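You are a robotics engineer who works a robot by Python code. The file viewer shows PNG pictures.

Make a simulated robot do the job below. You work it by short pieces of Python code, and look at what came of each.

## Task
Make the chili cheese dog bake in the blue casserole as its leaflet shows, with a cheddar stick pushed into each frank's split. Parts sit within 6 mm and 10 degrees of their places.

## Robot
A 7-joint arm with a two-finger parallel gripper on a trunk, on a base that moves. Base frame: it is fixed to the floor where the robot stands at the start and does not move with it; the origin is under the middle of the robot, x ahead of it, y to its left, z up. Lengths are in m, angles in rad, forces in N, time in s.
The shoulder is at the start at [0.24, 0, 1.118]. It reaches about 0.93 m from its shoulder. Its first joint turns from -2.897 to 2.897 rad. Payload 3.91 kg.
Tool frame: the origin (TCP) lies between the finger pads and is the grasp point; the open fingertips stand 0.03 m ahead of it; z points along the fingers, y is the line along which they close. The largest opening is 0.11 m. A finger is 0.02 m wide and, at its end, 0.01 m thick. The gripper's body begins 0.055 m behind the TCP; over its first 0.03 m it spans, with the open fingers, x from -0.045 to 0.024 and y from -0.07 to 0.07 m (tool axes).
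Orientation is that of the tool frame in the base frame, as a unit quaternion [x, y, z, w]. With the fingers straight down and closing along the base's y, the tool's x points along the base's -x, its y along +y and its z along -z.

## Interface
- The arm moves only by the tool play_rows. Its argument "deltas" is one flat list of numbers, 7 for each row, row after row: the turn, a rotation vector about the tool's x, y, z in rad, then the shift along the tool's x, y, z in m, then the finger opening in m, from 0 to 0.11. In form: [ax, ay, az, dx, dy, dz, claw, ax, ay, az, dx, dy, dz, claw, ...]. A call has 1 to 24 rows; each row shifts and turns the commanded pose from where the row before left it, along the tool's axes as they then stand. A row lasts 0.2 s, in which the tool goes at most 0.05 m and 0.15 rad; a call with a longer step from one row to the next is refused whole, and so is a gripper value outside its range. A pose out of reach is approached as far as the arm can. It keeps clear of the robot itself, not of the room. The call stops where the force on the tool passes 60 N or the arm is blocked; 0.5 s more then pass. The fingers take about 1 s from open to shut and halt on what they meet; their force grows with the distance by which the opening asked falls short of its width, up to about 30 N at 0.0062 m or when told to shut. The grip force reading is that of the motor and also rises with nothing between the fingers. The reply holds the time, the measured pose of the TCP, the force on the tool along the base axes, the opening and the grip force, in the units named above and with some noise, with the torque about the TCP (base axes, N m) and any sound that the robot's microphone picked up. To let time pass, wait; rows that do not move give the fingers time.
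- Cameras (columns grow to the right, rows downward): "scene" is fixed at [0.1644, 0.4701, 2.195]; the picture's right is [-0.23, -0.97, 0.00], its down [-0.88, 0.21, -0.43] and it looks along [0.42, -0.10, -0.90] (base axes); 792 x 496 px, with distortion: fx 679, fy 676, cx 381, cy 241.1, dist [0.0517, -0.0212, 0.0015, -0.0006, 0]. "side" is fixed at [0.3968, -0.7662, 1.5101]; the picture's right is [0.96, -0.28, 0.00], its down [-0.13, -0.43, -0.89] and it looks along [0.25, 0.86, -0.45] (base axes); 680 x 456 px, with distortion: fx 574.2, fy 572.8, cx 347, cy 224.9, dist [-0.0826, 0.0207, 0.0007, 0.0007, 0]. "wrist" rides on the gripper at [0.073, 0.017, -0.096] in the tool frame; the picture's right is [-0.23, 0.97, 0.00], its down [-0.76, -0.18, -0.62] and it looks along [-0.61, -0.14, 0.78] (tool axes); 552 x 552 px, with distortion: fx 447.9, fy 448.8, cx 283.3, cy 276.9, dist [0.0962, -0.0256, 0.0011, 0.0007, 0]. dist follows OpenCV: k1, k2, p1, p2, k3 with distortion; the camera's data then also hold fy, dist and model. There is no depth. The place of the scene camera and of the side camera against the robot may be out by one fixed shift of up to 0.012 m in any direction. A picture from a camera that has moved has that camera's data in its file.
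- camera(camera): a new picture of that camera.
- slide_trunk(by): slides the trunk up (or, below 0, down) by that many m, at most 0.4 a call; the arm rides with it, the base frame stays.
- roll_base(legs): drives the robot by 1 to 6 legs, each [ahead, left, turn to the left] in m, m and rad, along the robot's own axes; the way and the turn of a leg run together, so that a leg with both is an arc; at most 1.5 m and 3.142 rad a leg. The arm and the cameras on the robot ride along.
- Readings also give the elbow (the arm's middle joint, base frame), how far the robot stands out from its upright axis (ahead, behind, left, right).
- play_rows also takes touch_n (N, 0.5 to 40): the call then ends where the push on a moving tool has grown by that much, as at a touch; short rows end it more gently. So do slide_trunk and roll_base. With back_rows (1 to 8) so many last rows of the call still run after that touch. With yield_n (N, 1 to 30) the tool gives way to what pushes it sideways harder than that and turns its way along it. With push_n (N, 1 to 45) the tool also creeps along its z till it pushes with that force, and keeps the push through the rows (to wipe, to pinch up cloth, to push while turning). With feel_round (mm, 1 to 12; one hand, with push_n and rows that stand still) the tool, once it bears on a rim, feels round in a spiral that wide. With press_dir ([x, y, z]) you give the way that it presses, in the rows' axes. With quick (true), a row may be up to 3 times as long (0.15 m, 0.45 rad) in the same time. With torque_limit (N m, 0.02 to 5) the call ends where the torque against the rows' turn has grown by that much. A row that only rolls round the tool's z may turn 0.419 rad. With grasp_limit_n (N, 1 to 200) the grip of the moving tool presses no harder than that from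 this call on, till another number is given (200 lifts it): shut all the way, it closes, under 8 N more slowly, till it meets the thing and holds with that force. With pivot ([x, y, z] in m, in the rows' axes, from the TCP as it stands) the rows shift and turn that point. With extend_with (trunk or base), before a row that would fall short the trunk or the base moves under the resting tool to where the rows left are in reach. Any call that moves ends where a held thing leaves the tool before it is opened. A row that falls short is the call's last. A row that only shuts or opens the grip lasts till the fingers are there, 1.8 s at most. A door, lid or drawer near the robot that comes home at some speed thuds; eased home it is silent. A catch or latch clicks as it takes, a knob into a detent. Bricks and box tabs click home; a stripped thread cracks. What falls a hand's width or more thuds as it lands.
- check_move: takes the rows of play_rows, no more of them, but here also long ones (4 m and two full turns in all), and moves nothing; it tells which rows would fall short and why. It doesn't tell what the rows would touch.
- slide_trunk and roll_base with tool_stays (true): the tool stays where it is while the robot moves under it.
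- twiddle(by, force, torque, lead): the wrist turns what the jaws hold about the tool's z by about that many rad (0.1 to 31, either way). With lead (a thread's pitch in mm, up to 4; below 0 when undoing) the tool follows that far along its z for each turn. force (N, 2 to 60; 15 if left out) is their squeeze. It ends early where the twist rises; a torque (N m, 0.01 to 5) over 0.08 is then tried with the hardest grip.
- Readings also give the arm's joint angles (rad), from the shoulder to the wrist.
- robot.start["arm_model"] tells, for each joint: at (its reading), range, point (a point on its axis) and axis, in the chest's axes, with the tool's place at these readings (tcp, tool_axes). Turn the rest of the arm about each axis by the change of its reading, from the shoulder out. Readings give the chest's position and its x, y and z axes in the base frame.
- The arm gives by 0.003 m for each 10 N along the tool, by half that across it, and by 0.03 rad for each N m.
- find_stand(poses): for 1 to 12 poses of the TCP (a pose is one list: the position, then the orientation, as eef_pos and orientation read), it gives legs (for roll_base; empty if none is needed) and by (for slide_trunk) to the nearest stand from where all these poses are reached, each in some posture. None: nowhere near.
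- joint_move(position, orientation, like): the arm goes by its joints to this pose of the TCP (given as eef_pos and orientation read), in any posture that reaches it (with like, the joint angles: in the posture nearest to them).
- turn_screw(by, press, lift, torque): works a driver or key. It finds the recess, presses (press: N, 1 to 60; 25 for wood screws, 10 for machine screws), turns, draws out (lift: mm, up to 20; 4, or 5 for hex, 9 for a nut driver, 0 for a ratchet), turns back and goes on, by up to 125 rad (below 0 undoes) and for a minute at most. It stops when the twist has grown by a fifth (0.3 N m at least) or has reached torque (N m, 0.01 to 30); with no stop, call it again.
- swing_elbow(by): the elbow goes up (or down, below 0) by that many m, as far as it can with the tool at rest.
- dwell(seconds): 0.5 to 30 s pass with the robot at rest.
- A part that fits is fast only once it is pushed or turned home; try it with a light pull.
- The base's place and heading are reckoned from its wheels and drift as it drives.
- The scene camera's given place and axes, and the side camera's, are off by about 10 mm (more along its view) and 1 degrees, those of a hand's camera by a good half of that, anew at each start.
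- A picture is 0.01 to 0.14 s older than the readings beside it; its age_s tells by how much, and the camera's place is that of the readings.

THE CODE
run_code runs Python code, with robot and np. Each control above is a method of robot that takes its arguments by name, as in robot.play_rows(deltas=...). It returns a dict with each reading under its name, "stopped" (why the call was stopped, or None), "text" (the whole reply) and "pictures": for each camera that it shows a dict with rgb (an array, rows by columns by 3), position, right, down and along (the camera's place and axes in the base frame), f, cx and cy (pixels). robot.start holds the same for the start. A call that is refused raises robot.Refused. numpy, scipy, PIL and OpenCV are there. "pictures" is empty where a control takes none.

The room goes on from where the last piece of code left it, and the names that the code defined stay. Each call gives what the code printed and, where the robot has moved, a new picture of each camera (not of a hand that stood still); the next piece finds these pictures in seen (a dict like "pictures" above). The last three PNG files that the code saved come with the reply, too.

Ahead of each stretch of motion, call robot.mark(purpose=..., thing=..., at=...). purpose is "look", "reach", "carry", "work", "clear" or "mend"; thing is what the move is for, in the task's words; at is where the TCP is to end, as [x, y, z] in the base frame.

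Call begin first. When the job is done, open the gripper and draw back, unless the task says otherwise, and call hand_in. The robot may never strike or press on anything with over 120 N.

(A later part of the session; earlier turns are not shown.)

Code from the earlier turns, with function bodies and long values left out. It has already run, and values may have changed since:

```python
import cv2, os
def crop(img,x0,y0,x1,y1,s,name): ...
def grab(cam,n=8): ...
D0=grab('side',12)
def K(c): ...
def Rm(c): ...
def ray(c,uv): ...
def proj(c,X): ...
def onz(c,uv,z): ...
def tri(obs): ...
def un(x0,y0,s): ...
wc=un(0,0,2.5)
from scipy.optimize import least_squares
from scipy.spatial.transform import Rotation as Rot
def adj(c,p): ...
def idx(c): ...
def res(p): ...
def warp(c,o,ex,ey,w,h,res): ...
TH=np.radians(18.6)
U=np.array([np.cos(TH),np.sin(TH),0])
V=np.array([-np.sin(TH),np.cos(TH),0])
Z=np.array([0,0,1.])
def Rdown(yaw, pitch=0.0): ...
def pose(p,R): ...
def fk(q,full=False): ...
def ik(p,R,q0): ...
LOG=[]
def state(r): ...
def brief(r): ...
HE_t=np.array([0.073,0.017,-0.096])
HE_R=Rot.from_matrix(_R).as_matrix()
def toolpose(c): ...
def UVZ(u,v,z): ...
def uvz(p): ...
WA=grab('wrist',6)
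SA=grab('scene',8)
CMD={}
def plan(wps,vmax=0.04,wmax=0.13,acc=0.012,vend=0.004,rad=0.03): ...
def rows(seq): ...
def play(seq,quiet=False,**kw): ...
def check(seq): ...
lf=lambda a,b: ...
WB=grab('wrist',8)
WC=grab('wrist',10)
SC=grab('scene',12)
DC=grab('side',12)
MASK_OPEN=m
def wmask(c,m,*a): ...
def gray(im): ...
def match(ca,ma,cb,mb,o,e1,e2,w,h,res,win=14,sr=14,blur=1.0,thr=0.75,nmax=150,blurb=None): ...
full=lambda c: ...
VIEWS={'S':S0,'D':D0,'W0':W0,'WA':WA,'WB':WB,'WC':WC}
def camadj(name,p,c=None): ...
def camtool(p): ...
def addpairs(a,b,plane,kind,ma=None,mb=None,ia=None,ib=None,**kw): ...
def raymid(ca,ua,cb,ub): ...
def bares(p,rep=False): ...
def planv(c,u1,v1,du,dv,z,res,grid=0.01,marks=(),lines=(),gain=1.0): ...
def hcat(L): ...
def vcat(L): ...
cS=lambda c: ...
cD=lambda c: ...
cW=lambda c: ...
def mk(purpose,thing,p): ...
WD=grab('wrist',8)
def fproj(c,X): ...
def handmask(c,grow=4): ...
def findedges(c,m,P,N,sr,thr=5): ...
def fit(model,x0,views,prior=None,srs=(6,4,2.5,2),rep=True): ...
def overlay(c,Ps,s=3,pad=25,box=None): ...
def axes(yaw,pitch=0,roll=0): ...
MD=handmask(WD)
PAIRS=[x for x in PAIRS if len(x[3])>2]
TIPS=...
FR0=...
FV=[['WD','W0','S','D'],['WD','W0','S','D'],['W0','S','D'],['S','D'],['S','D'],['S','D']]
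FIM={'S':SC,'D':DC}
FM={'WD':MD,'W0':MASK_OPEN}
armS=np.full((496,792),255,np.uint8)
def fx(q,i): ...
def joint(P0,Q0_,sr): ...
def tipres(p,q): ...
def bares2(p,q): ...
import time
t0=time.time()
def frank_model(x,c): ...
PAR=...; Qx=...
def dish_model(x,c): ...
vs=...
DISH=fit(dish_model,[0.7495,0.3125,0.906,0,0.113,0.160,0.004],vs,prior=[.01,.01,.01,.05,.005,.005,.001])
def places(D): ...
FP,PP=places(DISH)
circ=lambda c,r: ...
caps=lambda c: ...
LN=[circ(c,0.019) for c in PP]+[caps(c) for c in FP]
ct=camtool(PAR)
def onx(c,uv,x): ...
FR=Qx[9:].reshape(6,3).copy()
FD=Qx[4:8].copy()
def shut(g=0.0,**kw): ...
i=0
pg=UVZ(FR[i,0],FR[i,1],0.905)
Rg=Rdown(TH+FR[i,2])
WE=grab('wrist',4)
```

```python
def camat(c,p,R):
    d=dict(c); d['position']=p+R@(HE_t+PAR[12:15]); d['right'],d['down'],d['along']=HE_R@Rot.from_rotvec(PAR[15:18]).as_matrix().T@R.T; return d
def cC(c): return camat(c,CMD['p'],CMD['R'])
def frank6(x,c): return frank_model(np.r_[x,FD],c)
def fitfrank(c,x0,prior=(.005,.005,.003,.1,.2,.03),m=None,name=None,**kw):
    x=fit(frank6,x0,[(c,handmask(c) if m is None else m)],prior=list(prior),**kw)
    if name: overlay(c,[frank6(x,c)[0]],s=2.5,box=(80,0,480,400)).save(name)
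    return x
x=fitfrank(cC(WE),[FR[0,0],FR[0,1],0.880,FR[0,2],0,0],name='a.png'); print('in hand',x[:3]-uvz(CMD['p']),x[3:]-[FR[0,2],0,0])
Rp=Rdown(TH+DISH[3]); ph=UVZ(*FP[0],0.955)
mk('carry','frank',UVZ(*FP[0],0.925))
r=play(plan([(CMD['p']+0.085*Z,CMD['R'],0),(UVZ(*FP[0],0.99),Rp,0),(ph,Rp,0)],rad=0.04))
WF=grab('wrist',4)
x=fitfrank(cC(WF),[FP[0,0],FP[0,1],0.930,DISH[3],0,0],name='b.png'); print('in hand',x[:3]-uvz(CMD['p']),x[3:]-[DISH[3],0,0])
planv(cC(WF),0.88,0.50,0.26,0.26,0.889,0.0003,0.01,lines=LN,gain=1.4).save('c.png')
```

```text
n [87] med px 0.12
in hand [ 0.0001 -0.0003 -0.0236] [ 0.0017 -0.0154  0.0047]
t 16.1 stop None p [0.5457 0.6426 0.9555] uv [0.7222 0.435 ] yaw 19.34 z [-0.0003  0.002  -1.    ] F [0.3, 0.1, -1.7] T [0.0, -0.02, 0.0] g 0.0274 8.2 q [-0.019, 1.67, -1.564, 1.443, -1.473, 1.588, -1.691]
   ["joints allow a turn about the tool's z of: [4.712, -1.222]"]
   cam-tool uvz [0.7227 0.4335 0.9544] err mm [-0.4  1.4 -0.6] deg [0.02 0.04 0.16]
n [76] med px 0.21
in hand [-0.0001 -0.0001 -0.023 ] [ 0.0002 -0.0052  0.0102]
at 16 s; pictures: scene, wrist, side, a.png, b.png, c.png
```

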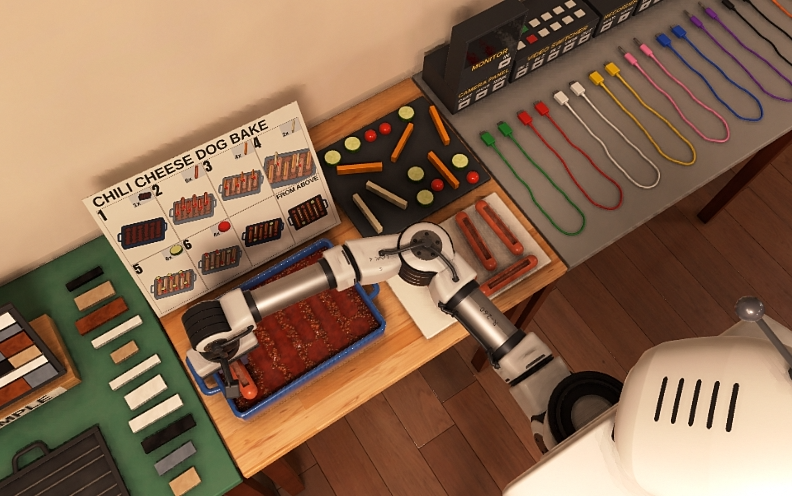

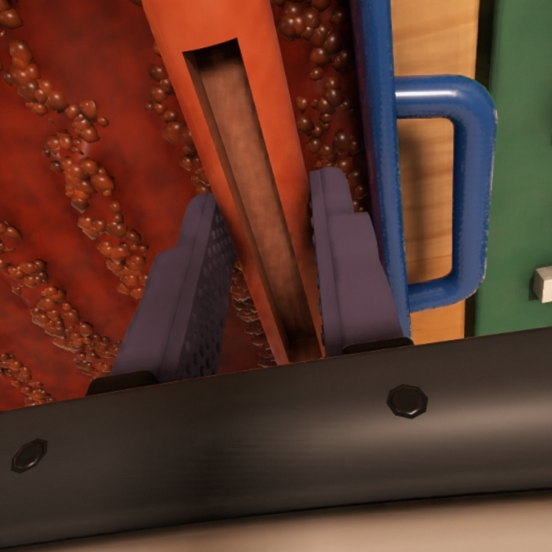

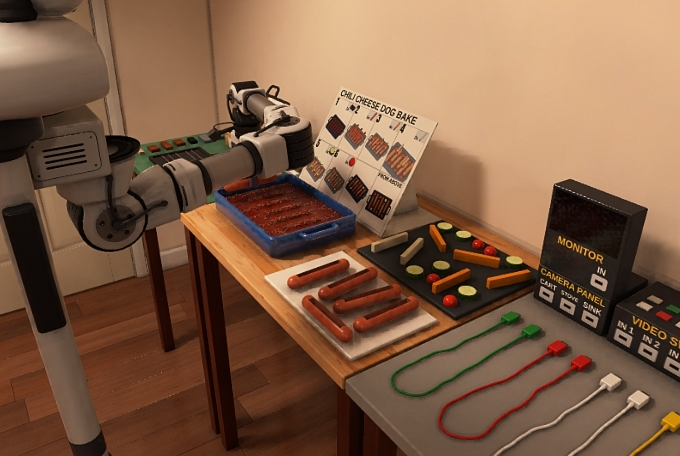

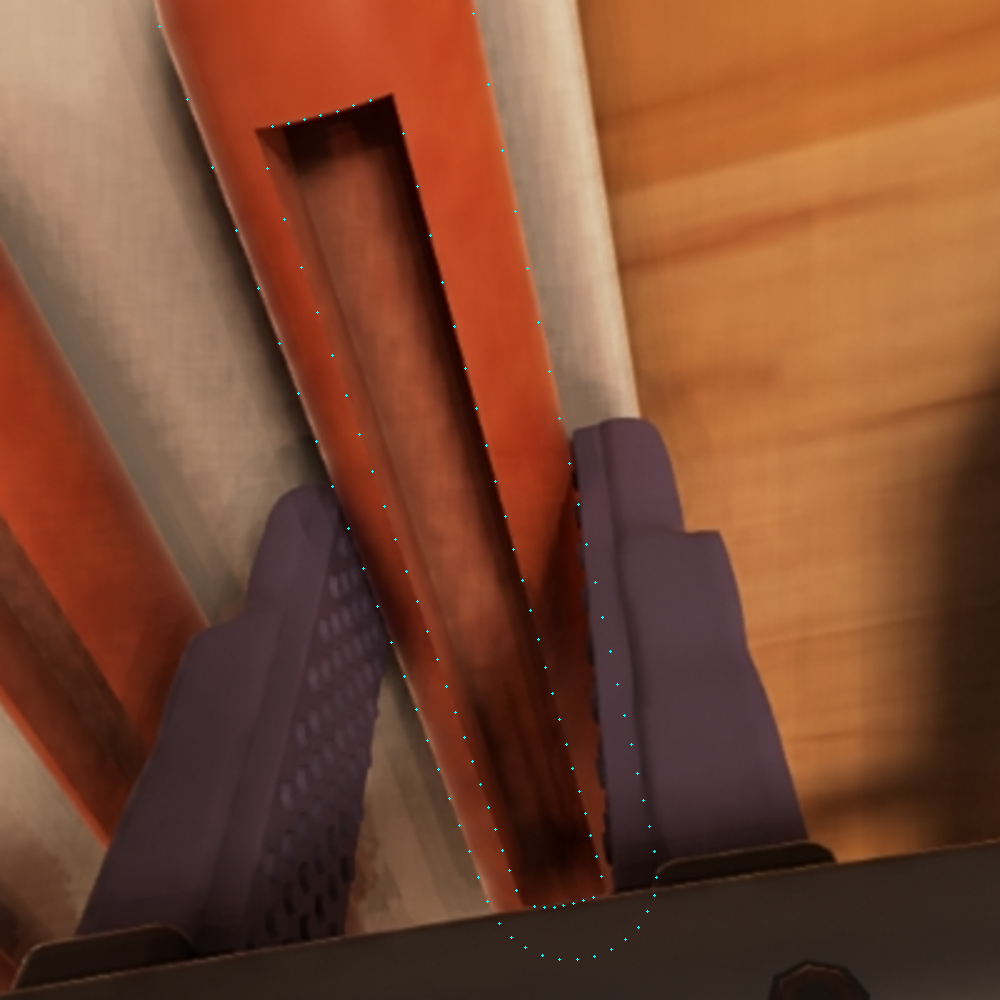

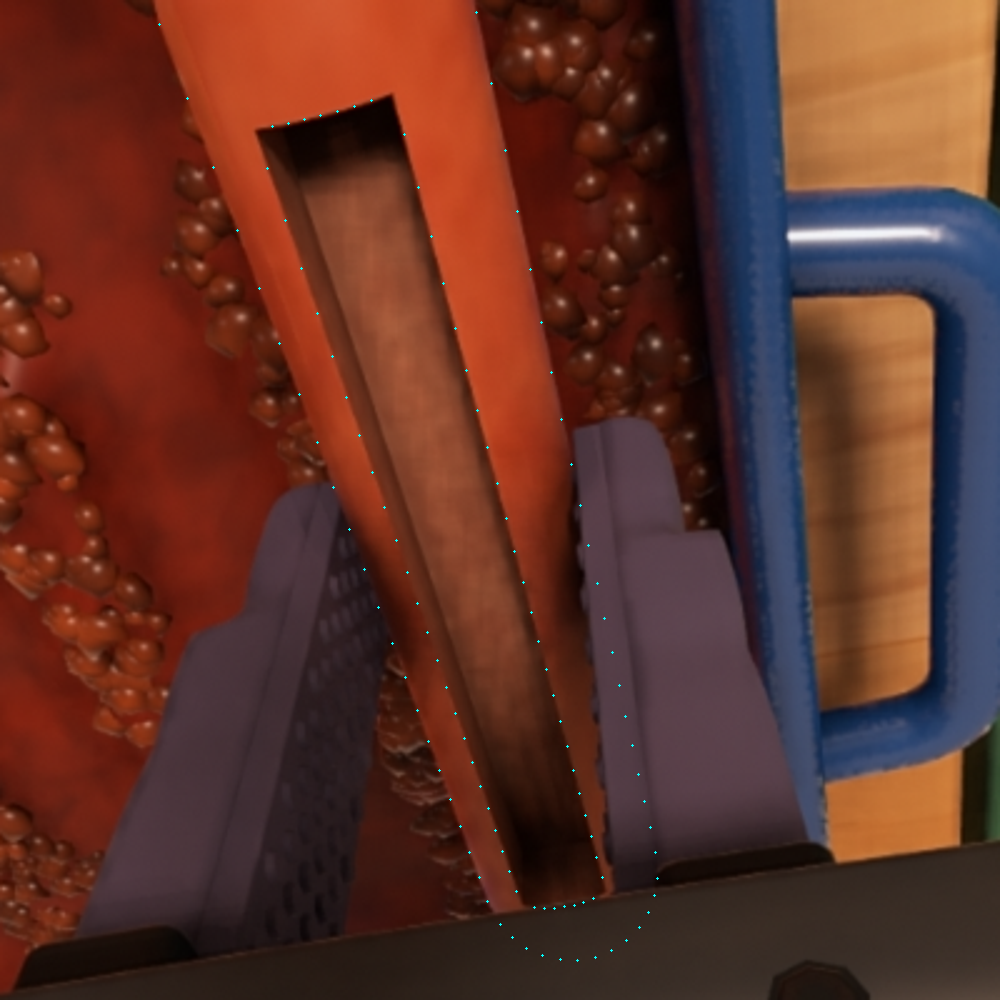

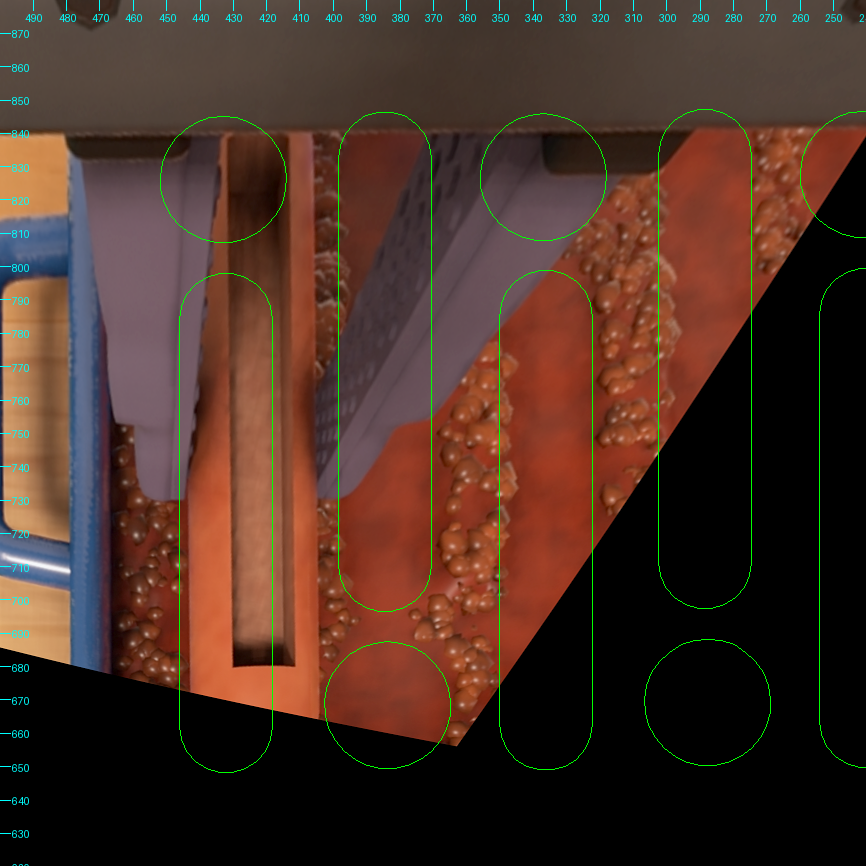

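```python
err=np.mean([l[1][0]-l[2][0] for l in LOG],0); print(uvz(err)); CMD['p']=CMD['p']+err
CHI=(UVZ(0.86,0.47,0.889),-V,-U,0.32,0.22,0.0004)
REF=[(cW(WB),MASK_OPEN),(cS(SA),None)]
def locate(c,m=None,extra=None,refs=(0,)):
    m=handmask(c) if m is None else m
    if extra is not None: m=m&extra
    for k in refs:
        rc,rm=REF[k]; M=match(c,m,rc,full(rc) if rm is None else rm,*CHI,win=16,sr=16,blur=2.0 if k==0 else 3.0,blurb=1.5,thr=0.7)
        if len(M)>2:
            d=np.array([x[3] for x in M]); d=np.c_[-d[:,1],-d[:,0]]; print('ref',k,len(M),'true minus assumed place of the hand (u,v) mm',np.median(d,0)*1e3,'sd',d.std(0)*1e3)
    return np.median(d,0) if len(M)>2 else None
locate(cC(WF),refs=(1,0))
def down(p,R,g,z0,z1,fast=0.005,slow=0.0015):
    seq=[]; z=CMD['p'][2]; p0=CMD['p'].copy(); n=max(int(np.ceil((z-z0)/fast)),1)
    for k in range(1,n+1):
        a=min(1,k/max(n*0.6,1)); q=p0+(np.array(p)-p0)*a; q[2]=z+(z0-z)*k/n; seq.append((q,R,g))
    n=int(np.ceil((z0-z1)/slow))
    for k in range(1,n+1): q=np.array(p,float); q[2]=z0+(z1-z0)*k/n; seq.append((q,R,g))
    return seq
r=play(down(UVZ(*FP[0],0),Rp,0,0.929,0.914),touch_n=2.5); print(r['text'])
```

```text
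[-0.0006  0.0009 -0.0008]
ref 1 22 true minus assumed place of the hand (u,v) mm [-0.6623  2.6985] sd [0.5878 1.3178]
ref 0 21 true minus assumed place of the hand (u,v) mm [-0.2905  3.624 ] sd [0.272  1.6747]
t 19.0 stop stopped in row 12: the force on the tool changed by as much as was asked; the commanded pose now lies on the row's line, as far along as the tool got p [0.5467 0.6413 0.9256] uv [0.7227 0.4334] yaw 19.34 z [-0.0003  0.002  -1.    ] F [-1.4, -0.6, 0.2] T [0.01, -0.02, -0.01] g 0.0274 8.0 q [-0.017, 1.632, -1.599, 1.449, -1.506, 1.548, -1.691]
   ["joints allow a turn about the tool's z of: [4.712, -1.222]", "stopped in row 12: the force on the tool changed by as much as was asked; the commanded pose now lies on the row's line, as far along as the tool got"]
   cam-tool uvz [0.7228 0.4339 0.9244] err mm [-0.3  1.8 10.4] deg [0.15 0.01 0.23]
time_s: 19.0
eef_pos: [0.5467, 0.6413, 0.9256]
orientation: [-0.168, 0.986, 0.001, 0.0]
force: [-1.4, -0.6, 0.2]
torque: [0.01, -0.02, -0.01]
grip_width: 0.0274
gripper_force: 8.0
joint angles: [-0.017, 1.632, -1.599, 1.449, -1.506, 1.548, -1.691]
elbow: [0.5917, 0.2792, 1.135]
joints allow a turn about the tool's z of: [4.712, -1.222]
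trunk travel left (down, up): [-0.63, 0.053]
robot x, y, heading: [0.0334, 0.0553, 0.328]
stands out: [0.717, 0.34, 0.453, 0.34]
chest position: [0.1669, 0.097, 1.1146]
chest axes: [[0.9486, 0.3165, 0.0], [-0.3165, 0.9486, 0.0], [0.0, 0.0, 1.0]]
stopped in row 12: the force on the tool changed by as much as was asked; the commanded pose now lies on the row's line, as far along as the tool got
at 19 s; pictures: scene, wrist, side
```

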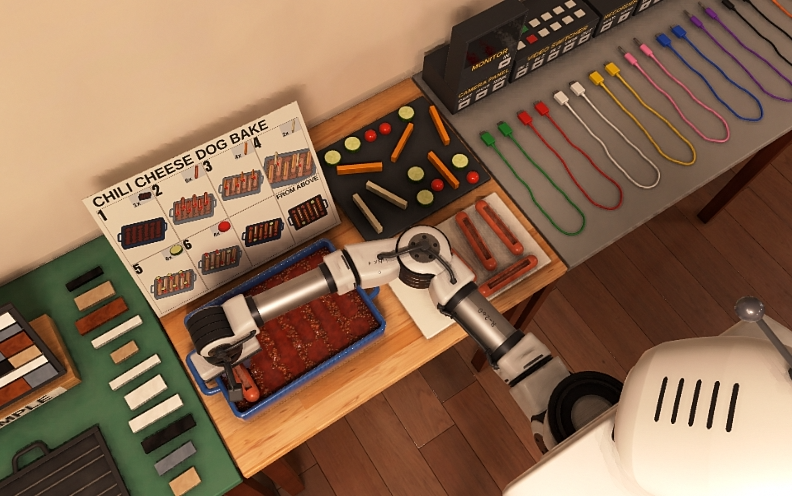

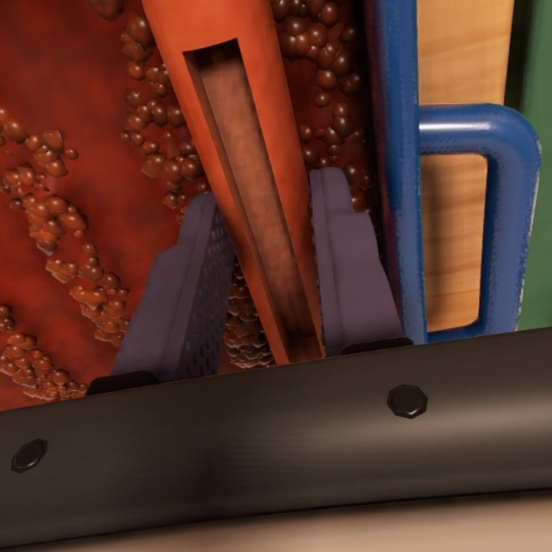

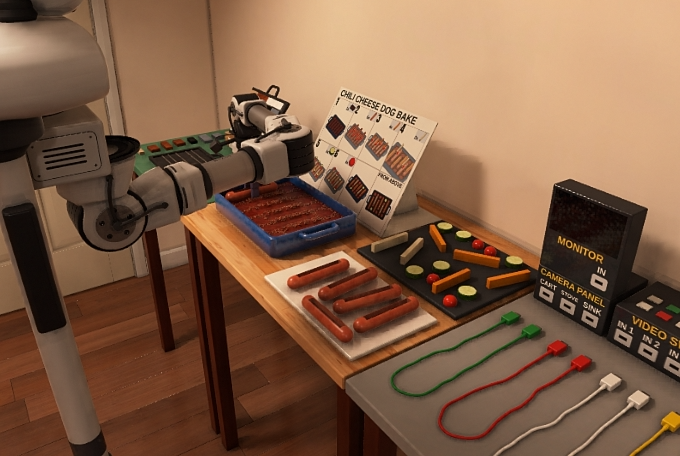

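```python
CMD['p']=UVZ(*FP[0],0.925); CMD['R']=Rp
WG=grab('wrist',6); SG=grab('scene',6)
def locate(c,m=None,refs=(0,1),zc=0.889):
    m=handmask(c) if m is None else m; out=None
    for k in refs:
        rc,rm=REF[k]; M=match(c,m,rc,full(rc) if rm is None else rm,*CHI,win=14,sr=16,blur=2.0 if k==0 else 3.0,blurb=1.5,thr=0.7)
        if len(M)<4: continue
        ua=np.array([x[0] for x in M]); X=onz(rc,np.array([x[1] for x in M]),zc)
        def f(d):
            e=dict(c); e['position']=c['position']+UVZ(*d); return ((fproj(e,X)-ua)).ravel()
        so=least_squares(f,np.zeros(3),loss='cauchy',f_scale=1.5,x_scale=1e-3); out=so.x
        print('ref',k,len(M),'true minus assumed hand place mm',np.round(so.x*1e3,1),'med px',np.round(np.median(np.abs(so.fun)),2))
    return out
locate(cC(WG)); locate(camat(WF,UVZ(*FP[0],0.955)+err,Rp))
x=fitfrank(cC(WG),[FP[0,0],FP[0,1],0.9015,DISH[3],0,0]); print('in hand',x[:3]-uvz(CMD['p']),x[3:]-[DISH[3],0,0])
hcat([overlay(cC(WG),[dish_model(DISH,cC(WG))[0]],s=2,box=(0,0,552,400)),overlay(cS(SG),[frank6(x,cS(SG))[0]],s=7,box=(205,330,285,430))]).save('a.png')
planv(cC(WG),0.85,0.49,0.2,0.2,0.889,0.00025,0.01,lines=LN,gain=1.4).save('c.png')
```

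```text
ref 0 14 true minus assumed hand place mm [ 1.7  2.7 -4.1] med px 0.82
ref 1 23 true minus assumed hand place mm [ 1.7  0.9 -5.4] med px 0.69
ref 0 26 true minus assumed hand place mm [ 0.3  3.2 -0.8] med px 0.57
ref 1 37 true minus assumed hand place mm [ 0.6  0.9 -2.7] med px 0.59
n [76] med px 0.19
in hand [-0.     -0.0001 -0.0231] [ 0.0005 -0.0045  0.0101]
at 19 s; pictures: a.png, c.png
```

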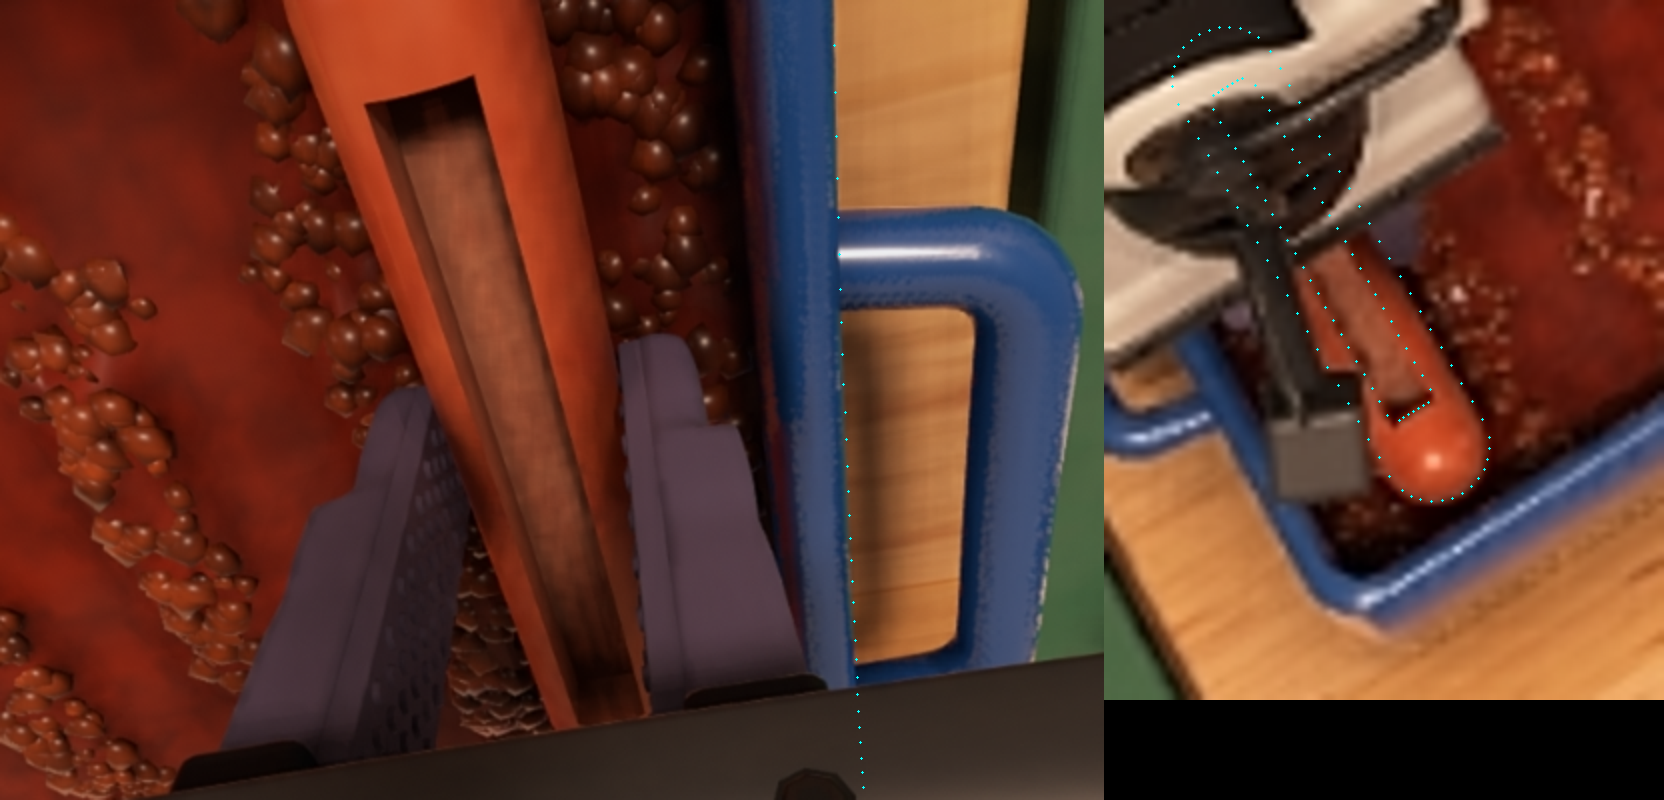

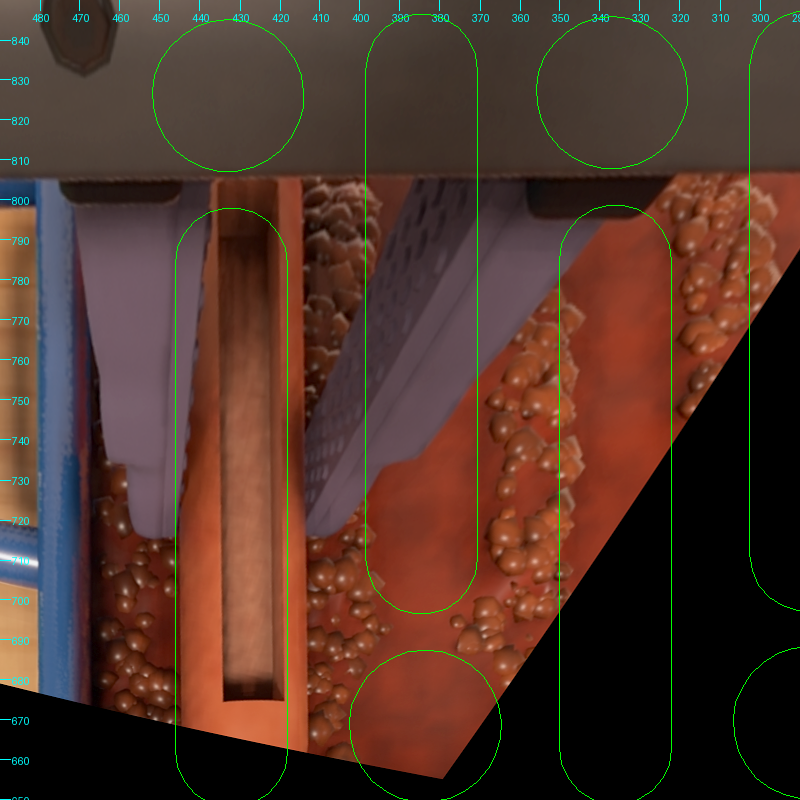

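```python
mk('clear','frank',CMD['p']+0.05*Z)
r=shut(0.037); WH=grab('wrist',3)
x=fitfrank(cC(WH),[FP[0,0],FP[0,1],0.9015,DISH[3],0,0]); print('placed',x)
def gofrank(i,yaw=None,g=0.042):
    pg=UVZ(FR[i,0],FR[i,1],0.9045); Rg=Rdown(TH+(FR[i,2] if yaw is None else yaw)); mk('reach','frank',pg)
    up=CMD['p'].copy(); up[2]=0.985; hv=pg.copy(); hv[2]=0.975
    return play(plan([(up,CMD['R'],CMD['g']),(hv,Rg,g),(pg,Rg,g)],rad=0.035))
r=gofrank(1); WI=grab('wrist',3)
x=fitfrank(cC(WI),[FR[1,0],FR[1,1],0.881,FR[1,2],0,0]); print('in hand',x[:3]-uvz(CMD['p']),x[3:]-[FR[1,2],0,0])
SI=grab('scene',6); DI=grab('side',6)
x=fit(frank6,[FP[0,0],FP[0,1],0.9015,DISH[3],0,0],[(cS(SI),None),(cD(DI),None)],prior=[.005,.005,.003,.1,.2,.03]); print('frank 1',x,FP[0])
hcat([overlay(c,[frank6(x,c)[0]],s=7,pad=15) for c in (cS(SI),cD(DI))]).save('a.png')
```

```text
t 19.7 stop None p [0.5467 0.6412 0.9256] uv [0.7227 0.4333] yaw 19.34 z [-0.0003  0.002  -1.    ] F [-0.2, 1.1, 0.0] T [-0.01, 0.0, -0.03] g 0.0373 0.0 q [-0.017, 1.632, -1.599, 1.449, -1.506, 1.548, -1.691]
   ['mean force: [0.33, 0.12, -0.01]', "joints allow a turn about the tool's z of: [4.712, -1.222]"]
   cam-tool uvz [0.7228 0.4339 0.9244] err mm [-0.3  1.8 -0.6] deg [0.15 0.01 0.23]
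n [94] med px 0.17
placed [ 0.7232  0.4322  0.9025  0.012   0.0021 -0.0021]
t 23.7 stop None p [0.631  0.2283 0.9053] uv [0.6709 0.0151] yaw 20.85 z [-0.0043  0.0012 -1.    ] F [-0.6, -0.1, 0.4] T [0.0, -0.02, 0.03] g 0.0424 0.1 q [1.171, 1.552, -1.58, 2.22, -1.588, 1.576, -2.133]
   ["joints allow a turn about the tool's z of: [5.061, -0.873]"]
   cam-tool uvz [0.6726 0.0125 0.9045] err mm [ 0.1 -1.1  0. ] deg [ 0.03  0.19 -0.1 ]
n [94] med px 0.08
in hand [ 0.0001 -0.0002 -0.0233] [-0.0006 -0.0197 -0.001 ]
n [130, 88] med px 0.1
frank 1 [ 0.7237  0.4332  0.8999  0.0128 -0.0054 -0.0012] [0.7231 0.4321]
at 24 s; pictures: scene, wrist, side, a.png
```

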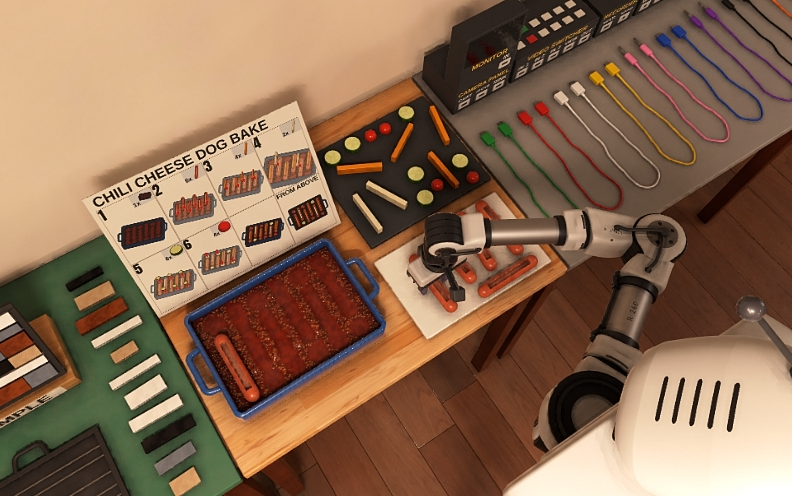

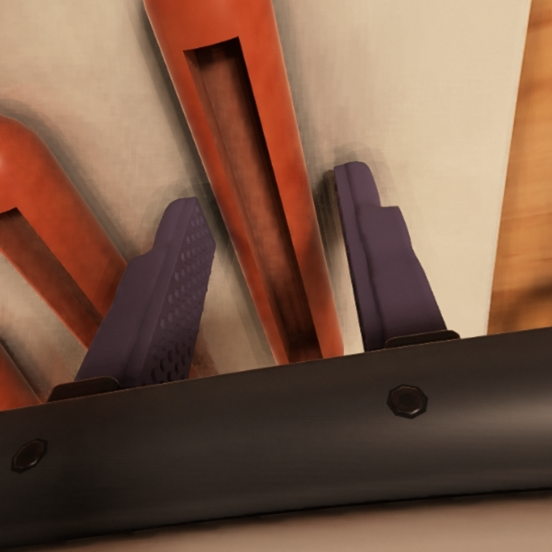

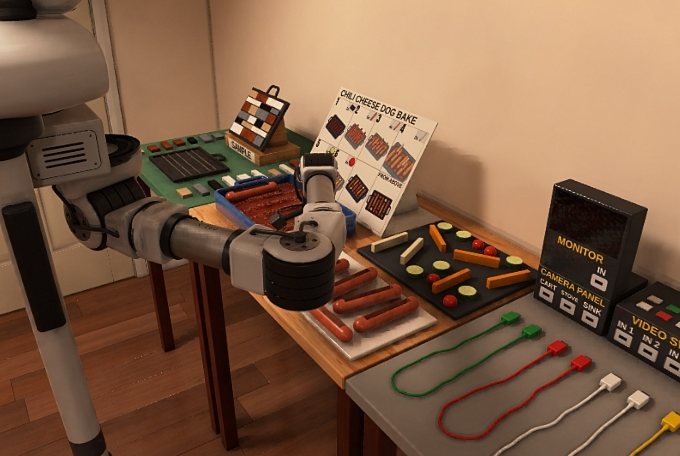

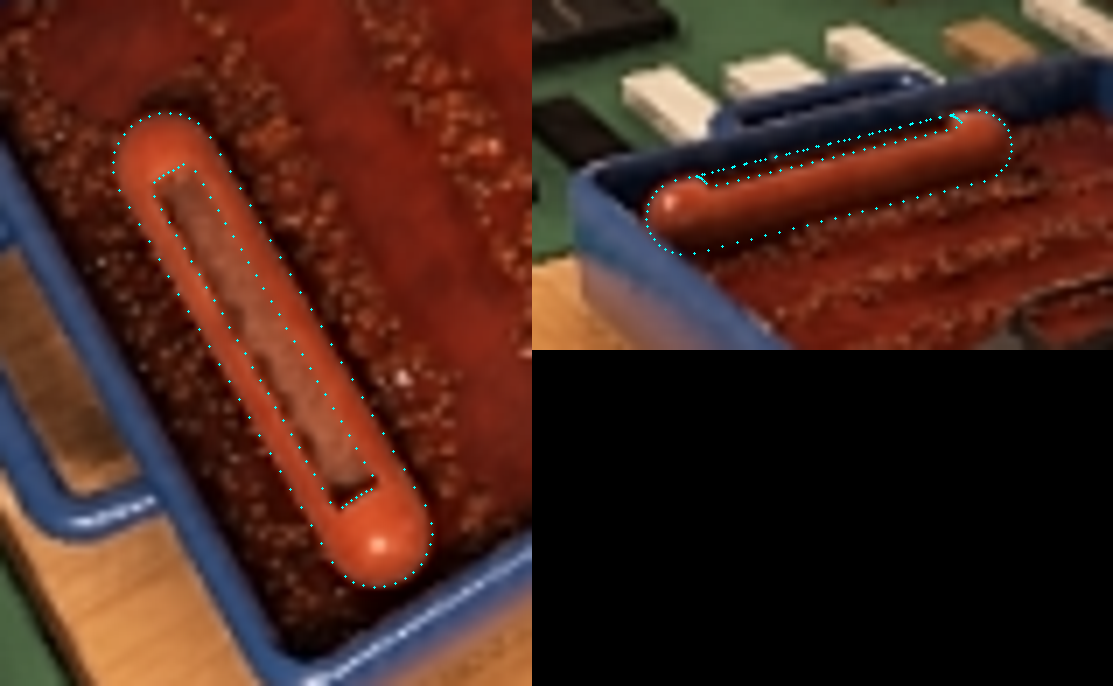

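```python
def putfrank(j,yaw0):
    r=shut(0.0,quiet=True,grasp_limit_n=10); print('grip',r['grip_width'],r['gripper_force'])
    assert 0.025<r['grip_width']<0.030
    w=grab('wrist',3); pc=uvz(CMD['p']); x=fitfrank(cC(w),[pc[0],pc[1],pc[2]-0.0235,yaw0,0,0]); d=x[:3]-pc
    al=d[0]*np.cos(yaw0)+d[1]*np.sin(yaw0); print('in hand',d,'along',al,x[3:]-[yaw0,0,0]); assert abs(al)<0.006 and abs(x[4])<0.08
    Rp=Rdown(TH+DISH[3]); pp=UVZ(FP[j,0]-al,FP[j,1]-0.0005,0.9245); mk('carry','frank',pp)
    up=CMD['p'].copy(); up[2]=0.99; hv=pp.copy(); hv[2]=0.99
    r=play(plan([(up,CMD['R'],0),(hv,Rp,0),(pp,Rp,0)],rad=0.04,vend=0.002)); assert not r['stopped']
    mk('clear','frank',pp+0.05*Z); r=shut(0.037,quiet=True)
    w=grab('wrist',3); x=fitfrank(cC(w),[FP[j,0],FP[j,1],0.9015,DISH[3],0,0]); print('placed',x,FP[j])
putfrank(1,FR[1,2]); r=gofrank(2)
```

```text
grip 0.0276 8.4
n [77] med px 0.08
in hand [ 0.0001 -0.0005 -0.0235] along 6.0564295446331935e-05 [ 0.0026 -0.0219 -0.001 ]
t 29.2 stop None p [0.6073 0.6112 0.924 ] uv [0.7705 0.3856] yaw 19.23 z [-0.0082  0.0006 -1.    ] F [0.7, -0.1, -0.8] T [-0.01, -0.01, -0.04] g 0.0274 8.9 q [0.079, 1.639, -1.607, 1.412, -1.492, 1.546, -1.826]
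   ["joints allow a turn about the tool's z of: [4.887, -1.047]"]
   cam-tool uvz [0.7696 0.3845 0.9231] err mm [-1.8  0.4 -1.4] deg [0.09 0.5  0.17]
n [92] med px 0.17
placed [ 0.7718  0.3838  0.9021  0.0123  0.0025 -0.0071] [0.7715 0.3845]
t 34.2 stop None p [0.6815 0.1754 0.9045] uv [ 0.7018 -0.0511] yaw 25.07 z [-0.0024  0.0015 -1.    ] F [0.2, -0.7, -0.3] T [-0.03, -0.02, 0.0] g 0.0424 0.1 q [1.257, 1.541, -1.573, 2.091, -1.593, 1.583, -2.423]
   ["joints allow a turn about the tool's z of: [5.411, -0.524]"]
   cam-tool uvz [ 0.7021 -0.0521  0.9041] err mm [ 0.3 -1.2 -0.4] deg [0.16 0.14 0.34]
at 34 s; pictures: scene, wrist, side
```

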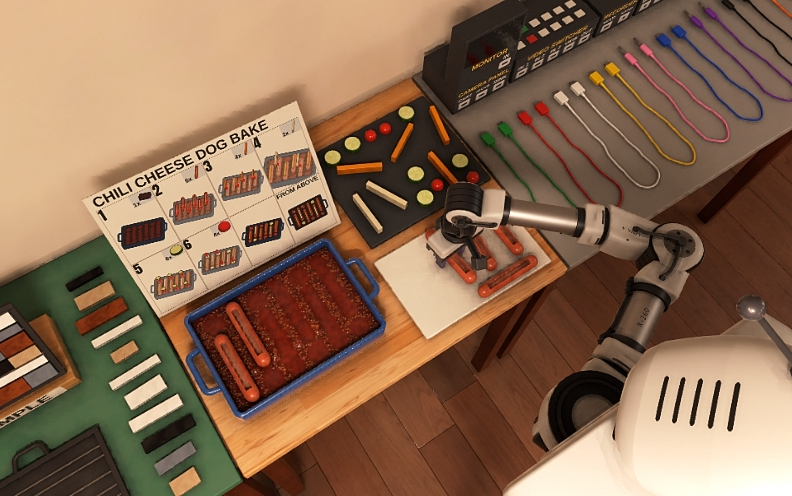

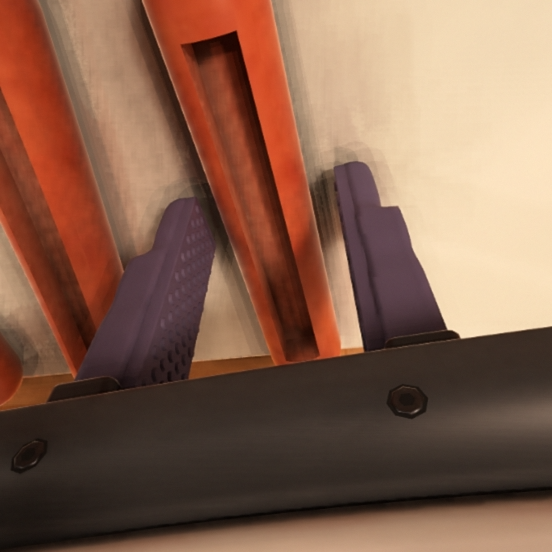

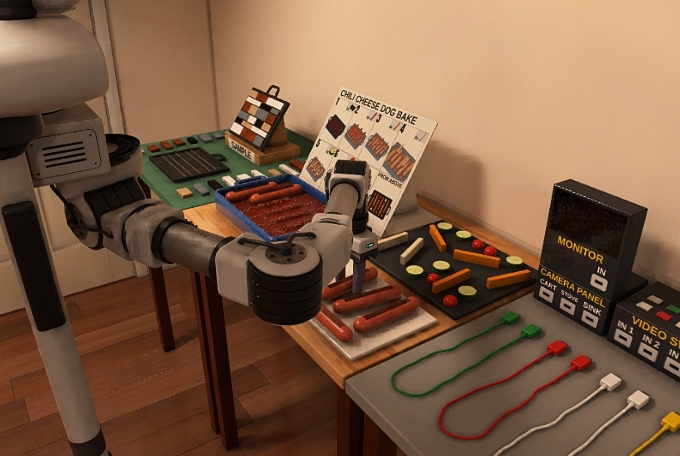

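```python
putfrank(2,FR[2,2]); r=gofrank(3)
w=grab('wrist',3); x=fitfrank(cC(w),[FR[3,0],FR[3,1],0.881,FR[3,2],0,0]); d=x[:3]-uvz(CMD['p']); print('before grip',d); assert abs(d[1])<0.003
putfrank(3,FR[3,2]); r=gofrank(4)
```

```text
grip 0.0276 7.8
n [77] med px 0.09
in hand [-0.0018 -0.0002 -0.0228] along -0.0017738071789403845 [-0.0091  0.0053  0.0309]
t 39.9 stop None p [0.5797 0.5504 0.9261] uv [0.725  0.3368] yaw 19.23 z [-0.0026  0.0036 -1.    ] F [0.0, 0.6, -1.1] T [0.0, -0.03, 0.0] g 0.0274 9.0 q [0.248, 1.655, -1.602, 1.702, -1.491, 1.525, -1.703]
   ["joints allow a turn about the tool's z of: [4.887, -1.222]"]
   cam-tool uvz [0.7255 0.3364 0.9244] err mm [-0.1  0.8 -0.1] deg [0.2  0.05 0.13]
n [93] med px 0.17
placed [ 0.7245  0.3357  0.9013  0.0047  0.0025 -0.0029] [0.7239 0.3362]
t 44.8 stop None p [0.703  0.1148 0.9031] uv [ 0.7029 -0.1154] yaw 12.52 z [-0.004  -0.0004 -1.    ] F [-0.4, 0.6, 0.0] T [-0.01, -0.01, -0.03] g 0.0425 0.1 q [1.368, 1.562, -1.578, 2.028, -1.58, 1.567, -2.379]
   ["joints allow a turn about the tool's z of: [5.411, -0.524]"]
   cam-tool uvz [ 0.7025 -0.1158  0.9025] err mm [ 0.1  0.8 -2. ] deg [ 0.15  0.1  -0.11]
n [93] med px 0.23
before grip [-0.0018 -0.001  -0.02  ]
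grip 0.0275 8.3
n [76] med px 0.09
in hand [-0.0013 -0.0004 -0.0219] along -0.0012799364579602866 [ 0.005  -0.0233  0.    ]
t 50.7 stop None p [0.6406 0.5208 0.9248] uv [0.7733 0.2893] yaw 19.23 z [-0.0046  0.0033 -1.    ] F [0.6, -0.2, -0.9] T [0.0, 0.0, 0.03] g 0.0272 8.0 q [0.335, 1.66, -1.611, 1.63, -1.478, 1.524, -1.862]
   ["joints allow a turn about the tool's z of: [5.061, -1.047]"]
   cam-tool uvz [0.7735 0.2903 0.9235] err mm [-0.   2.3 -1. ] deg [0.18 0.27 0.14]
n [91] med px 0.17
placed [ 0.7721  0.2882  0.9025  0.0123  0.0023 -0.0083] [0.7723 0.2885]
t 55.6 stop None p [0.7206 0.0578 0.9034] uv [ 0.7014 -0.1751] yaw 20.39 z [-0.0039 -0.0007 -1.    ] F [0.8, -0.7, 0.3] T [0.0, 0.0, -0.02] g 0.0416 0.1 q [1.447, 1.573, -1.571, 1.939, -1.569, 1.574, -2.683]
   ["joints allow a turn about the tool's z of: [5.76, -0.175]"]
   cam-tool uvz [ 0.7025 -0.1769  0.9023] err mm [ 0.7  0.1 -2.2] deg [-0.18  0.1   0.01]
at 56 s; pictures: scene, wrist, side
```

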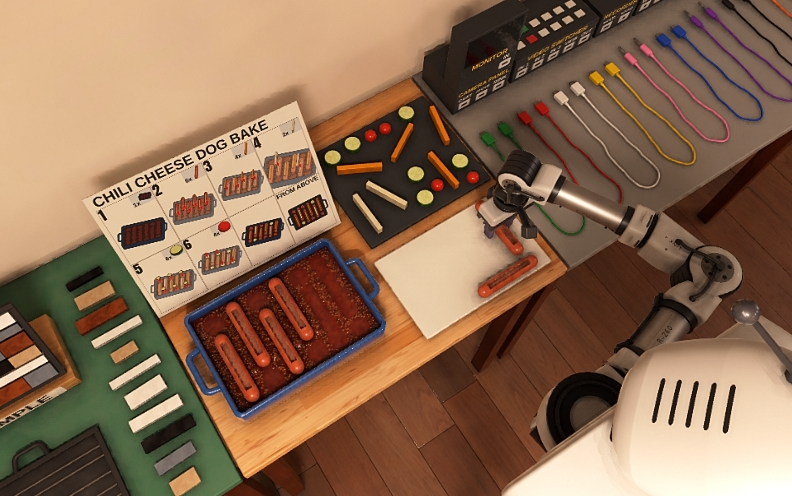

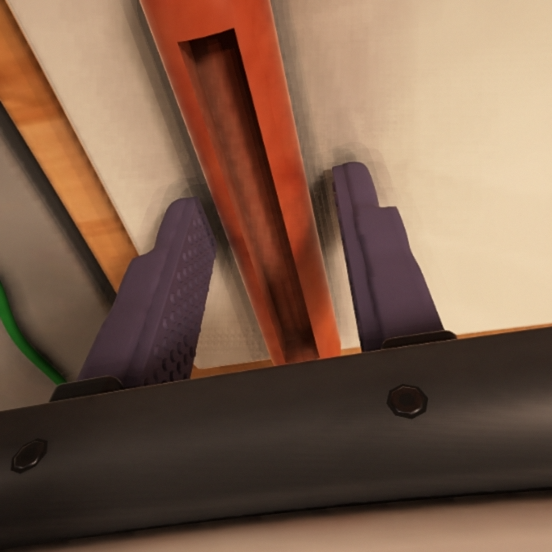

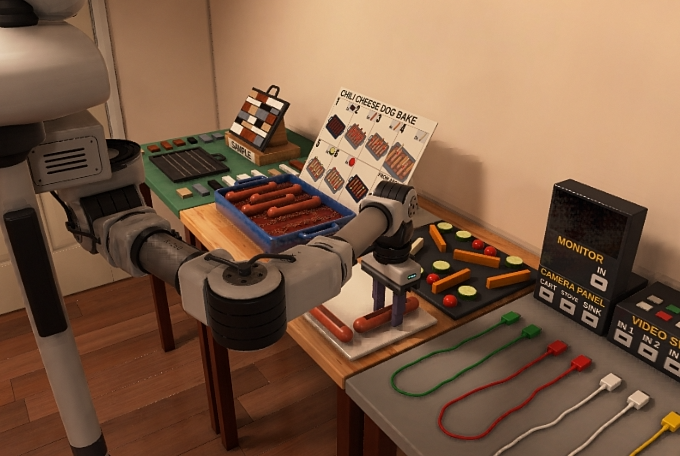

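```python
def putfrank(j,yaw0):
    r=shut(0.0,quiet=True,grasp_limit_n=10); print('grip',r['grip_width'],r['gripper_force'])
    assert 0.025<r['grip_width']<0.030
    w=grab('wrist',3); pc=uvz(CMD['p']); x=fitfrank(cC(w),[pc[0],pc[1],pc[2]-0.0225,yaw0,0,0]); d=x[:3]-pc
    al=d[0]*np.cos(yaw0)+d[1]*np.sin(yaw0); print('in hand',d,'along',al,x[3:]-[yaw0,0,0]); assert abs(al)<0.006 and abs(x[4])<0.08
    Rp=Rdown(TH+DISH[3]); pp=UVZ(FP[j,0]-al,FP[j,1]-0.0005,0.9245+0.6*np.clip(-0.0233-d[2],-0.003,0.002)); mk('carry','frank',pp)
    up=CMD['p'].copy(); up[2]=0.99; hv=pp.copy(); hv[2]=0.99
    r=play(plan([(up,CMD['R'],0),(hv,Rp,0),(pp,Rp,0)],rad=0.04,vend=0.002)); assert not r['stopped']
    mk('clear','frank',pp+0.05*Z); r=shut(0.037,quiet=True)
    w=grab('wrist',3); x=fitfrank(cC(w),[FP[j,0],FP[j,1],0.9015,DISH[3],0,0]); print('placed',x,FP[j])
putfrank(4,FR[4,2]); r=gofrank(5,FR[5,2]-np.pi)
w=grab('wrist',3); x=fitfrank(cC(w),[FR[5,0],FR[5,1],0.881,FR[5,2]-np.pi,0,0]); d=x[:3]-uvz(CMD['p']); print('before grip',d,x[3:])
```

```text
grip 0.0274 7.6
n [76] med px 0.13
in hand [ 0.0009 -0.     -0.0217] along 0.0009150360836177047 [-0.0073  0.0092  0.0279]
t 61.1 stop None p [0.6086 0.4593 0.9254] uv [0.7233 0.2412] yaw 19.23 z [ 0.  0. -1.] F [0.8, -1.2, 3.2] T [-0.06, 0.03, 0.01] g 0.0274 8.0 q [0.504, 1.703, -1.611, 1.892, -1.457, 1.491, -1.777]
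   ["joints allow a turn about the tool's z of: [4.887, -1.222]"]
   cam-tool uvz [0.7241 0.2398 0.9237] err mm [0.3 0.2 0.1] deg [0.07 0.01 0.21]
n [88] med px 0.18
placed [0.7254 0.2385 0.9015 0.0064 0.0048 0.0046] [0.7247 0.2402]
t 66.4 stop None p [0.6099 0.0759 0.9066] uv [ 0.6023 -0.1226] yaw -70.62 z [-0.0051 -0.0037 -1.    ] F [-0.1, -0.1, 0.1] T [-0.02, 0.01, -0.03] g 0.0411 0.0 q [1.632, 1.731, -1.635, 2.32, -1.494, 1.417, -0.913]
   ["joints allow a turn about the tool's z of: [3.84, -2.094]"]
   cam-tool uvz [ 0.6026 -0.1251  0.9039] err mm [ 0.8 -0.2 -0.6] deg [-0.03  0.22  0.04]
n [94] med px 0.07
before grip [-0.0012  0.0006 -0.0232] [-1.5575  0.0194  0.004 ]
at 66 s; pictures: scene, wrist, side
```

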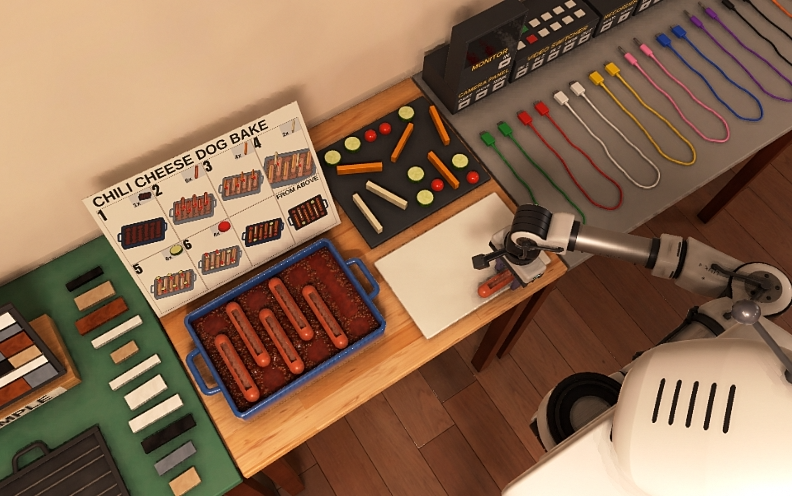

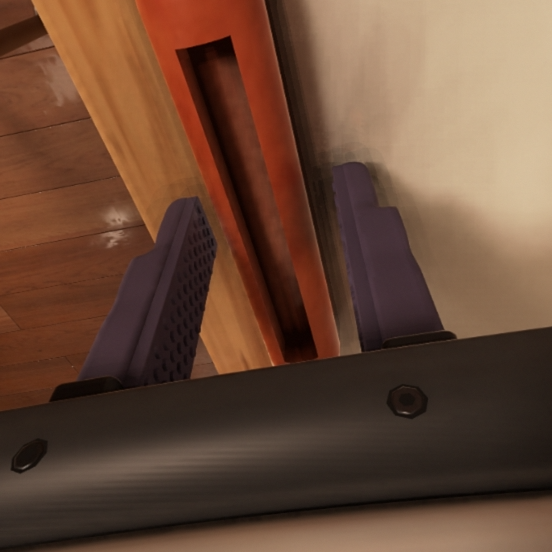

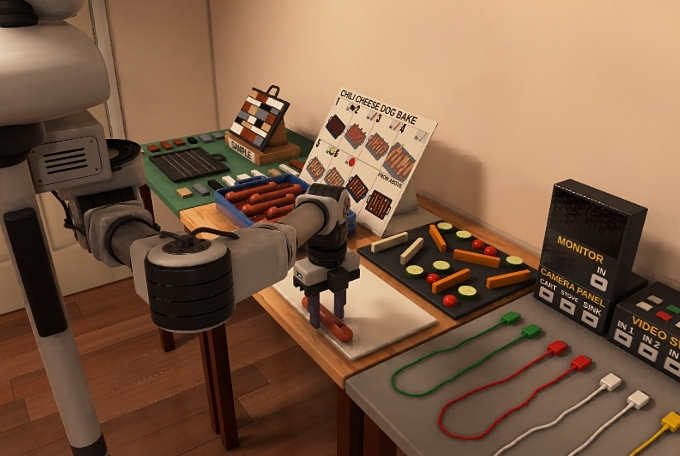

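```python
SJ=grab('scene',14)
putfrank(5,FR[5,2]-np.pi)
a=(1.12,0.11,0.35,0.42,0.885,0.00035,0.02)
planv(cS(SJ),*a,gain=1.3).save('a.png'); planv(cD(D0),*a,gain=1.3).save('b.png')
```

```text
grip 0.0276 8.1
n [77] med px 0.16
in hand [-0.      0.0005 -0.0226] along -0.0005164054098248761 [-0.0026  0.0093  0.0131]
t 72.3 stop None p [0.6697 0.4324 0.9248] uv [0.7726 0.1962] yaw 19.23 z [-0.0039 -0.0007 -1.    ] F [0.8, 0.1, 0.8] T [0.02, -0.12, 0.01] g 0.0276 8.9 q [0.572, 1.676, -1.621, 1.778, -1.475, 1.499, -1.957]
   ["joints allow a turn about the tool's z of: [5.061, -1.047]"]
   cam-tool uvz [0.7732 0.1949 0.9243] err mm [-0.4  2.8  0.2] deg [0.03 0.12 0.11]
n [93] med px 0.14
placed [ 0.7732  0.1922  0.9023  0.0095  0.0042 -0.0037] [0.773  0.1925]
at 73 s; pictures: scene, wrist, side, a.png, b.png
```

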